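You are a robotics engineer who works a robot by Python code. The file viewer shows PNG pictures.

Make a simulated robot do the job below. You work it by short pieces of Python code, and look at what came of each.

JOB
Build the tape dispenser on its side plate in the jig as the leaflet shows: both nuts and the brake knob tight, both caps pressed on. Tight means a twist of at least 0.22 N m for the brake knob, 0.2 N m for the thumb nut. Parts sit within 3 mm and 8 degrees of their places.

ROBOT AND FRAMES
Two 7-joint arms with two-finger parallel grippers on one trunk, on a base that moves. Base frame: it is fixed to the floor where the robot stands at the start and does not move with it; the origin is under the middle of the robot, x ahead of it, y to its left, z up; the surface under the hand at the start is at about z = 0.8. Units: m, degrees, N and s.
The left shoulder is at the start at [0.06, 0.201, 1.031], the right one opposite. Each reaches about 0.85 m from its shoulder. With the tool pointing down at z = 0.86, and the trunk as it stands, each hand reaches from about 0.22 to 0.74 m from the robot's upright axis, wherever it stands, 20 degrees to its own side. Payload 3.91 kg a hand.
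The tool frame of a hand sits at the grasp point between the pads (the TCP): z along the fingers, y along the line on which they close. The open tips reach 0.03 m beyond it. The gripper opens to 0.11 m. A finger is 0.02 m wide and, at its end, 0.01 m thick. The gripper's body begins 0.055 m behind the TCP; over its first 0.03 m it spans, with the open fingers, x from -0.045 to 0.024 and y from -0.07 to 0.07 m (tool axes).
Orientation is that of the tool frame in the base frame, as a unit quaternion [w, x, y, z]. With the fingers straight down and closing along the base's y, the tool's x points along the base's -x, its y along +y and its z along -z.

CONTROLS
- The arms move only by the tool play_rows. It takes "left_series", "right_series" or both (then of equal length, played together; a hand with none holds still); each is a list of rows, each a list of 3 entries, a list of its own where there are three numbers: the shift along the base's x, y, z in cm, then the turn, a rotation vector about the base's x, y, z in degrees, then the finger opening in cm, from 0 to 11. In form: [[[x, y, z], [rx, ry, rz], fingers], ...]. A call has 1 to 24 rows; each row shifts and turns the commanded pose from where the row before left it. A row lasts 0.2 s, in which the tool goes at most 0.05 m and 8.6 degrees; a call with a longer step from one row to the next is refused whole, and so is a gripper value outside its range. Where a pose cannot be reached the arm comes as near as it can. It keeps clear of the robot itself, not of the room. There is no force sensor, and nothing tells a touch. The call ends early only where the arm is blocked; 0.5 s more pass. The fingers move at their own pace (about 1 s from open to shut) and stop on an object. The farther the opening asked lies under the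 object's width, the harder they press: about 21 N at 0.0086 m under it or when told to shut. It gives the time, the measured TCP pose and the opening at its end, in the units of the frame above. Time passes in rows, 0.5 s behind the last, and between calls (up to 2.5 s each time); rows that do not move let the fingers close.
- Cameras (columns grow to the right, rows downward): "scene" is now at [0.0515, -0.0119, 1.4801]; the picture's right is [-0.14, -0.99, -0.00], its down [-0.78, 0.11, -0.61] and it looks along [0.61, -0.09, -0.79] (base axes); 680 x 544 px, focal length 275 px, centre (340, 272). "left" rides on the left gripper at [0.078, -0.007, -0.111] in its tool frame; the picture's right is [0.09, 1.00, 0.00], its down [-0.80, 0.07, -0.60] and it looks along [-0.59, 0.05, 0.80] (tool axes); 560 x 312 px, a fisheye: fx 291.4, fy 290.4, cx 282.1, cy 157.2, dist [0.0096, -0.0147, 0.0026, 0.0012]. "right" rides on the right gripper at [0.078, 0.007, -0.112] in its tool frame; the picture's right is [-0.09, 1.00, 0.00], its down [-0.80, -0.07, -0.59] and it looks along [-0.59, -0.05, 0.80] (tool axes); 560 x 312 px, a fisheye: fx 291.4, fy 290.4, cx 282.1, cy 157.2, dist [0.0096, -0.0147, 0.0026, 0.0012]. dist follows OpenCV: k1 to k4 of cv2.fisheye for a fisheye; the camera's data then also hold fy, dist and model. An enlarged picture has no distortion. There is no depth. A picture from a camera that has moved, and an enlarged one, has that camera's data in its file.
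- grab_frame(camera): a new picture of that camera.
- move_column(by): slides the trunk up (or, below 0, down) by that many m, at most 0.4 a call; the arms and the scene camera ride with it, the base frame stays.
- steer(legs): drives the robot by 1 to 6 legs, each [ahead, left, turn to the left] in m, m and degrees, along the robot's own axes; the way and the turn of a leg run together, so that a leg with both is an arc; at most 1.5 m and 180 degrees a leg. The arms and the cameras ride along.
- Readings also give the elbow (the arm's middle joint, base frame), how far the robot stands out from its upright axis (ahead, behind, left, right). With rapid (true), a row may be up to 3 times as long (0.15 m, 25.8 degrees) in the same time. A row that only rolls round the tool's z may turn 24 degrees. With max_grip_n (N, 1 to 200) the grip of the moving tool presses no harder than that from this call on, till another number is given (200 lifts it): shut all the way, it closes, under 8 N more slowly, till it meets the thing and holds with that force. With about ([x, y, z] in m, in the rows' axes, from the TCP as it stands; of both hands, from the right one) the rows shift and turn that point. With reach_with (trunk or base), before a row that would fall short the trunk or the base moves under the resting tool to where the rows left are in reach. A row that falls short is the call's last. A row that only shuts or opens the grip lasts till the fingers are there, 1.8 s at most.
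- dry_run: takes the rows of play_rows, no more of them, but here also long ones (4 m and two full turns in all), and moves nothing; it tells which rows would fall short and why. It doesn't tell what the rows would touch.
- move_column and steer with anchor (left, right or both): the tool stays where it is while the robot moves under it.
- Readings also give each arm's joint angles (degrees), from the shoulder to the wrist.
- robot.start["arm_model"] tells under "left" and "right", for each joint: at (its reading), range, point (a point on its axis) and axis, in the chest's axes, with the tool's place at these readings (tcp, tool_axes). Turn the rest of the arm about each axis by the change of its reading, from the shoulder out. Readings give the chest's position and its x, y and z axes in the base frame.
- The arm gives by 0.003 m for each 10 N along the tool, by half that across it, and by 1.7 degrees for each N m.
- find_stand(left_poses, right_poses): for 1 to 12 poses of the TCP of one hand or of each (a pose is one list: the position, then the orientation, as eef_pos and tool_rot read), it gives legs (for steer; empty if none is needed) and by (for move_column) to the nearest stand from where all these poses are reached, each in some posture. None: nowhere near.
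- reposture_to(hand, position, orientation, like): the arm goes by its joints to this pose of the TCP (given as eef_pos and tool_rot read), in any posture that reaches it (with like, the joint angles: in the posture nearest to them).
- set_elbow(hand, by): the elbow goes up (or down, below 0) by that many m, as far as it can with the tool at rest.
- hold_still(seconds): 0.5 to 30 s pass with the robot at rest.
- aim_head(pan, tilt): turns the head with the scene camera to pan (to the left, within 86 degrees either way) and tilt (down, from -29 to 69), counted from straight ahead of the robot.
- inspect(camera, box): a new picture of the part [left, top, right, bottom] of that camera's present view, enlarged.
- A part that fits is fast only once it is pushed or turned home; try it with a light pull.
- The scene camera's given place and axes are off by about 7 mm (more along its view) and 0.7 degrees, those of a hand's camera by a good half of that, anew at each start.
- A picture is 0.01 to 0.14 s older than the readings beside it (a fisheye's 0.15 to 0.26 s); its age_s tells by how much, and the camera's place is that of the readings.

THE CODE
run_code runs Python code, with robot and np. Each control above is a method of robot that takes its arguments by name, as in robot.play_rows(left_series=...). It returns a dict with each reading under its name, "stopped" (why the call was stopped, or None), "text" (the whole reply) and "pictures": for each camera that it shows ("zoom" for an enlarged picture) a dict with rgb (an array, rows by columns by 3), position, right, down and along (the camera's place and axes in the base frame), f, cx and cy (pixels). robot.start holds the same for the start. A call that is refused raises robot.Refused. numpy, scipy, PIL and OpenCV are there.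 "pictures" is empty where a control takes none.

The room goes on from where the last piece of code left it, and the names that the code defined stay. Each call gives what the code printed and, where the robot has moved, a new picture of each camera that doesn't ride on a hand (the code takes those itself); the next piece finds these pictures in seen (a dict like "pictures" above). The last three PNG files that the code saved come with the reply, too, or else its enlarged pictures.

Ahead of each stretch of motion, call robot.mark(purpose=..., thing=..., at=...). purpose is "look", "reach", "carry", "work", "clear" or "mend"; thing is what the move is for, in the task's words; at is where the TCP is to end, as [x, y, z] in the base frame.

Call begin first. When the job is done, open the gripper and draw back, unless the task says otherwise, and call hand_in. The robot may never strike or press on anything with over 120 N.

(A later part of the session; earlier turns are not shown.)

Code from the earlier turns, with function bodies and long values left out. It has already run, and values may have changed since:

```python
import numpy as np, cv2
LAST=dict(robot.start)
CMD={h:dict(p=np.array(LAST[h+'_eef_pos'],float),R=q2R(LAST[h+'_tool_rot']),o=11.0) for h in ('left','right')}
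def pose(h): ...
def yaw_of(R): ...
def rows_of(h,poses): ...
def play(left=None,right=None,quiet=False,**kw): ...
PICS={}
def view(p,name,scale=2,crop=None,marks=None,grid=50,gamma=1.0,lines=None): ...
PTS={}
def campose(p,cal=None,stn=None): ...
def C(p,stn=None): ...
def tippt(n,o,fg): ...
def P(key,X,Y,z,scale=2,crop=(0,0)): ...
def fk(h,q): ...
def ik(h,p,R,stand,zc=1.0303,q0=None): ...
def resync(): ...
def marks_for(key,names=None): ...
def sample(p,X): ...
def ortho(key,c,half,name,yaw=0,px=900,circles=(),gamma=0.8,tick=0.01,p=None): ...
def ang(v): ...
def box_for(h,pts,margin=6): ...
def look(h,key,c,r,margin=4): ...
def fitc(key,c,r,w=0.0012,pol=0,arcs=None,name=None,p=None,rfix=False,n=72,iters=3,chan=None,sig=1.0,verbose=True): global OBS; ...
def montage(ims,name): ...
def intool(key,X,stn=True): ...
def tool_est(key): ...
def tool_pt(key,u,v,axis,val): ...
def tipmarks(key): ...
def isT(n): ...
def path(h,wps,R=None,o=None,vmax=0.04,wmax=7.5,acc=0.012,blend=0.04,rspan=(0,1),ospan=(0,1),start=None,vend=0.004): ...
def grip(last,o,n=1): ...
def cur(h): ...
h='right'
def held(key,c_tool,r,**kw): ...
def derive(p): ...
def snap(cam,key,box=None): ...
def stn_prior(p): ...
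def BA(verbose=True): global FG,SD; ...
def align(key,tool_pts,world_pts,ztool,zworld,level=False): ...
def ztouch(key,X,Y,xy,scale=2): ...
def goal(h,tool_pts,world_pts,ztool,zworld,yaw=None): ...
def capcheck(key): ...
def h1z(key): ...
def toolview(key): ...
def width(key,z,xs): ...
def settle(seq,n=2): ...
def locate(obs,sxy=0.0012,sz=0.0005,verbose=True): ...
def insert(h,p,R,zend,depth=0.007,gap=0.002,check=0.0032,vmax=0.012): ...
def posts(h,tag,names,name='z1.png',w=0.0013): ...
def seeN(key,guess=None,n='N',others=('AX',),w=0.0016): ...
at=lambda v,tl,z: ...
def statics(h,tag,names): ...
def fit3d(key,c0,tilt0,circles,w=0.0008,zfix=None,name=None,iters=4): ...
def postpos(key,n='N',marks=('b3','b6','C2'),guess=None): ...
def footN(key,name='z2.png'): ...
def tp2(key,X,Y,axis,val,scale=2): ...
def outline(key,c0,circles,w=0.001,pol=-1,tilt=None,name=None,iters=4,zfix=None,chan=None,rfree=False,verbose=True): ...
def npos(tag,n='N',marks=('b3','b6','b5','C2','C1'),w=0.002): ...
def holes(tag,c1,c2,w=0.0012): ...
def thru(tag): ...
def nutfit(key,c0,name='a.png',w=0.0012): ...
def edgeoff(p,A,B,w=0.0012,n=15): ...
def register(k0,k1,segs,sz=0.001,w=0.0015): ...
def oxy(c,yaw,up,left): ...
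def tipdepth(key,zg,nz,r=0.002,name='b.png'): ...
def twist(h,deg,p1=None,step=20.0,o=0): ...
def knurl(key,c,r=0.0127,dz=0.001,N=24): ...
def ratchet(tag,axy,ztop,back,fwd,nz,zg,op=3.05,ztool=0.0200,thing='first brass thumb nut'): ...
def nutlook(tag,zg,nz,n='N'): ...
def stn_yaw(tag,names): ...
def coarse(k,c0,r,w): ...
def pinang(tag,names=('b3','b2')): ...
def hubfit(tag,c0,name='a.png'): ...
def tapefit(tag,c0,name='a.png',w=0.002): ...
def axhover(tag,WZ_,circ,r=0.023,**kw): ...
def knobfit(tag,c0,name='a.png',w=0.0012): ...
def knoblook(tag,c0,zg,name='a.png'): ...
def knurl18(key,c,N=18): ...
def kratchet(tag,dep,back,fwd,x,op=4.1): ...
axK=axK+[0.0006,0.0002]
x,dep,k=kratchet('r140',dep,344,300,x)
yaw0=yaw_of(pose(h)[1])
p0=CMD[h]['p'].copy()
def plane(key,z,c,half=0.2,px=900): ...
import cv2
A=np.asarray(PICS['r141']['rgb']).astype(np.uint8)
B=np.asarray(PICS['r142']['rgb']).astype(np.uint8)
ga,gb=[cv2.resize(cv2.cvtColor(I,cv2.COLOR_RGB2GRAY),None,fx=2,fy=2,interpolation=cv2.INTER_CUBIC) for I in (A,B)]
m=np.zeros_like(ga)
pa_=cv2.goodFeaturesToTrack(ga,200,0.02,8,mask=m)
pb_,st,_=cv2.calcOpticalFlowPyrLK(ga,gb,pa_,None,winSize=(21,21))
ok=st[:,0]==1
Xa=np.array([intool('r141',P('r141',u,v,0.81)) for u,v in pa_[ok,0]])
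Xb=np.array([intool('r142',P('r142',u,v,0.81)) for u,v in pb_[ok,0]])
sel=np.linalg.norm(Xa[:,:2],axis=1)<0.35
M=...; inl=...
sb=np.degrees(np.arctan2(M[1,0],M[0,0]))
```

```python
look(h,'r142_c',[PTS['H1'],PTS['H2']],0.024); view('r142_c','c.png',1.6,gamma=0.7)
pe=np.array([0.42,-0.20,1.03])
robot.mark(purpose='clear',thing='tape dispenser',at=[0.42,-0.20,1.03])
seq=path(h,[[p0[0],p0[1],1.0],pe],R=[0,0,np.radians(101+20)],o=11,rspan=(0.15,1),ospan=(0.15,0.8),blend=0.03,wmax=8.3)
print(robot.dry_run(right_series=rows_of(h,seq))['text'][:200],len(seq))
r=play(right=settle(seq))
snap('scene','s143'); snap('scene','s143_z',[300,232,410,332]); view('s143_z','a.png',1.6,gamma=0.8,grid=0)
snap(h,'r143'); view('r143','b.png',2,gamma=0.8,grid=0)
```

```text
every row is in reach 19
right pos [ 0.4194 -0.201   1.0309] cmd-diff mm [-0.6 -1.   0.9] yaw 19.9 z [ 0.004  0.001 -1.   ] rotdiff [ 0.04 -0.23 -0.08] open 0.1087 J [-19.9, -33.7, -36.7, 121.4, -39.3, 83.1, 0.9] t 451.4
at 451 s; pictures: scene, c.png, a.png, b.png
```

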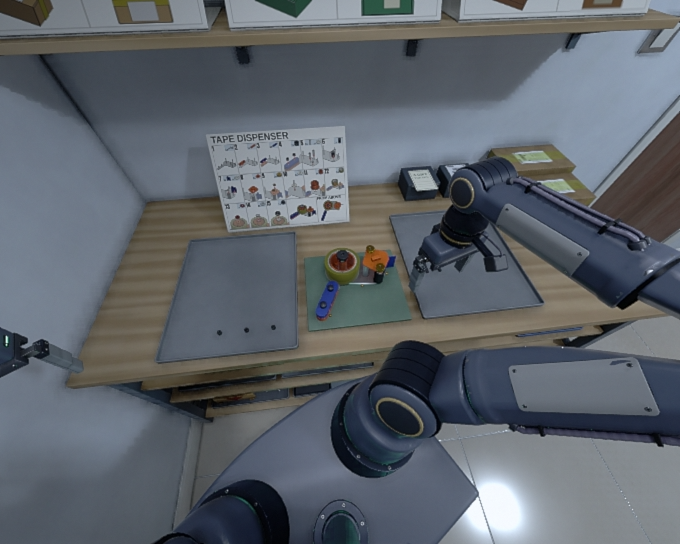

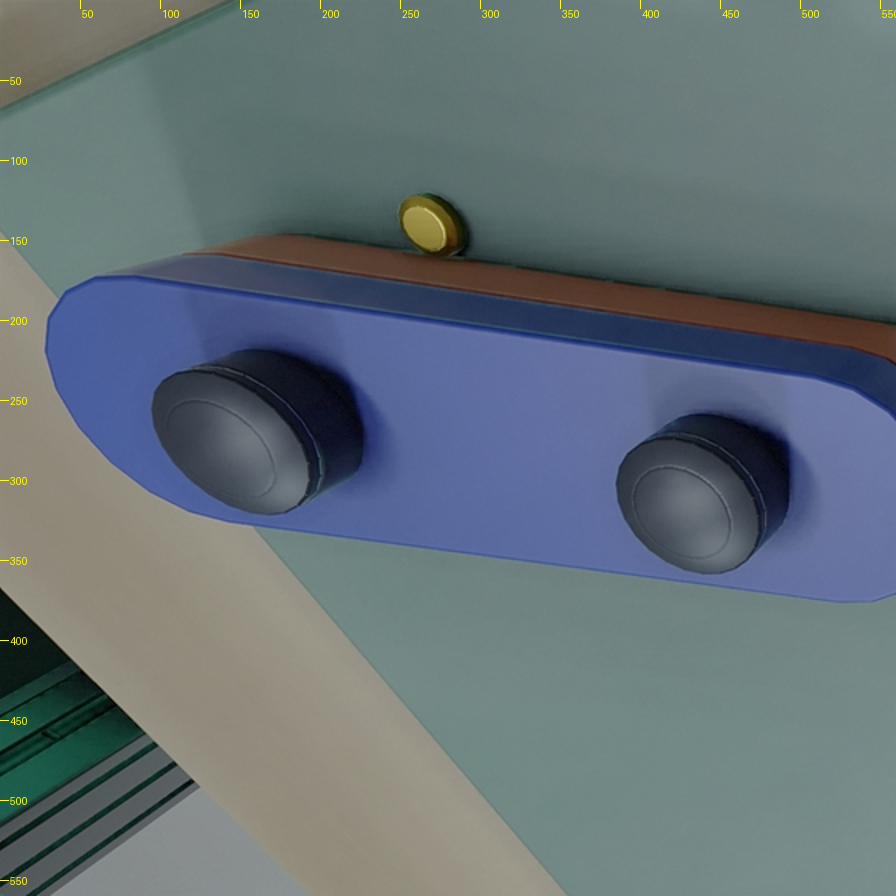

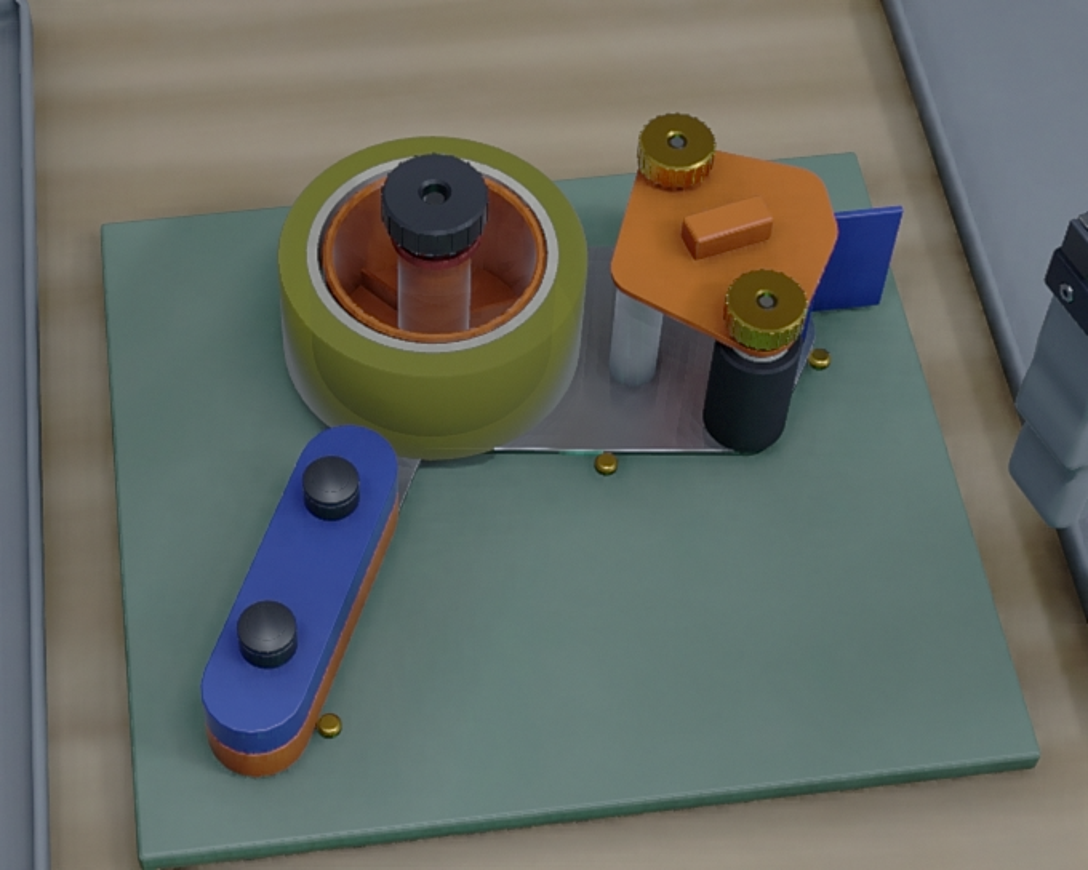

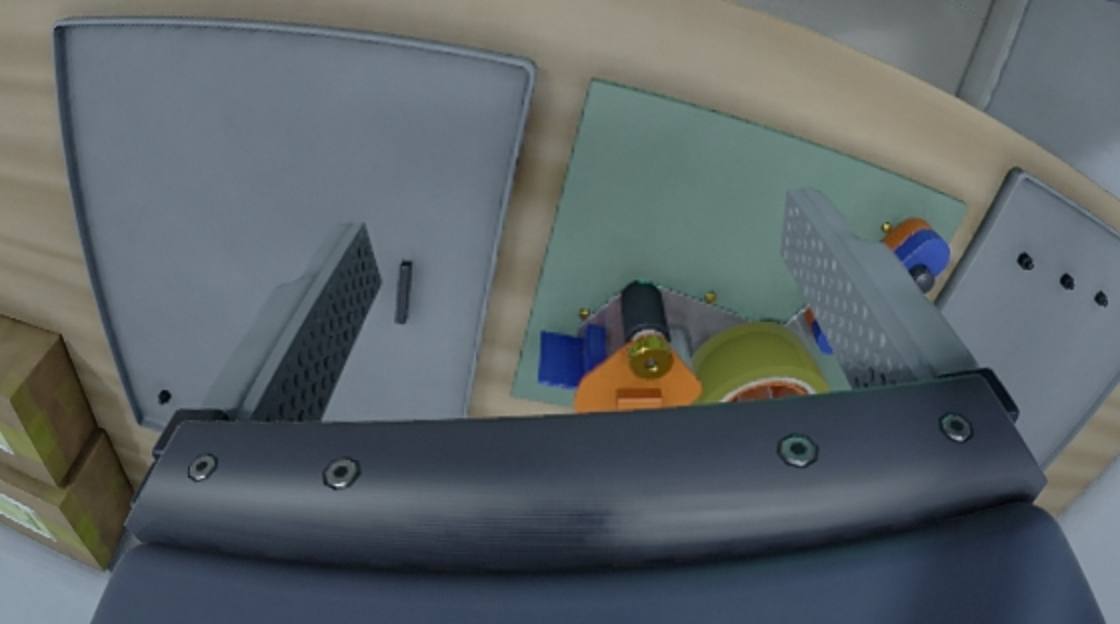

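```python
snap('scene','s143_l',[282,192,352,230]); view('s143_l','a.png',1.5,gamma=0.8,grid=0)
look(h,'r143_z',[PTS['N'],PTS['P1'],PTS['P2']-[0,0.04,0.03]],0.025); view('r143_z','b.png',1.6,gamma=0.7,grid=0)
print(LAST['left_opening'],LAST['right_opening'])
```

```text
0.1103 0.1087
at 451 s; pictures: a.png, b.png
```

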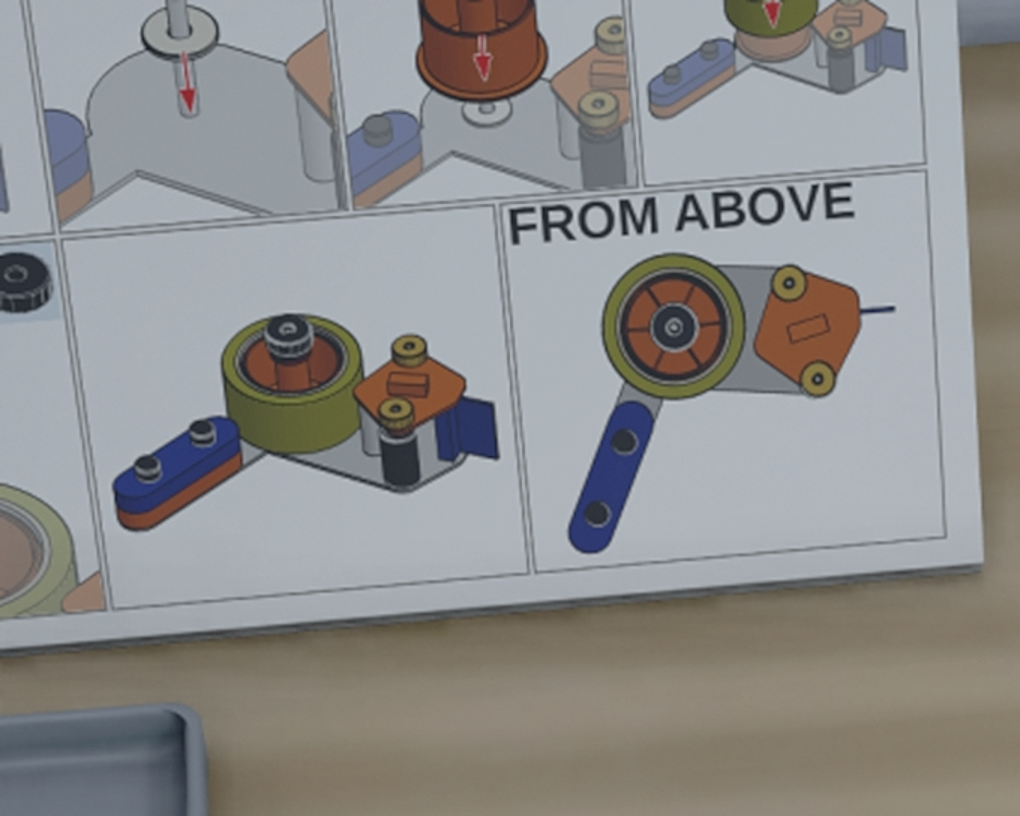

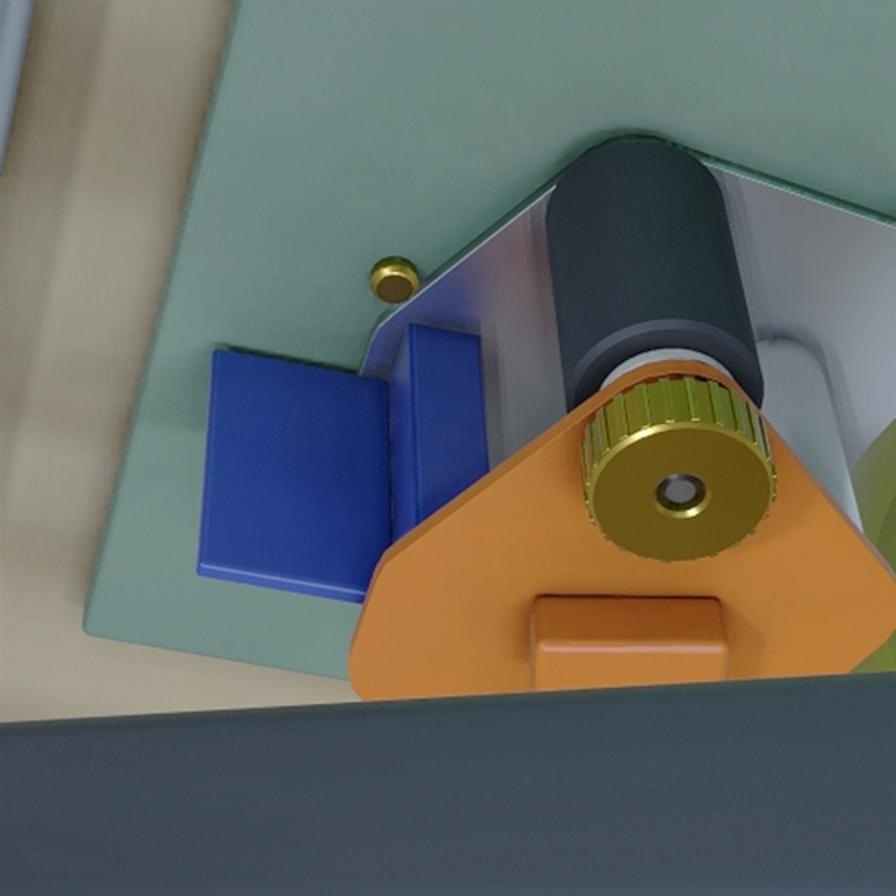

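Request:
hand_in()

```text
Handed in.
```

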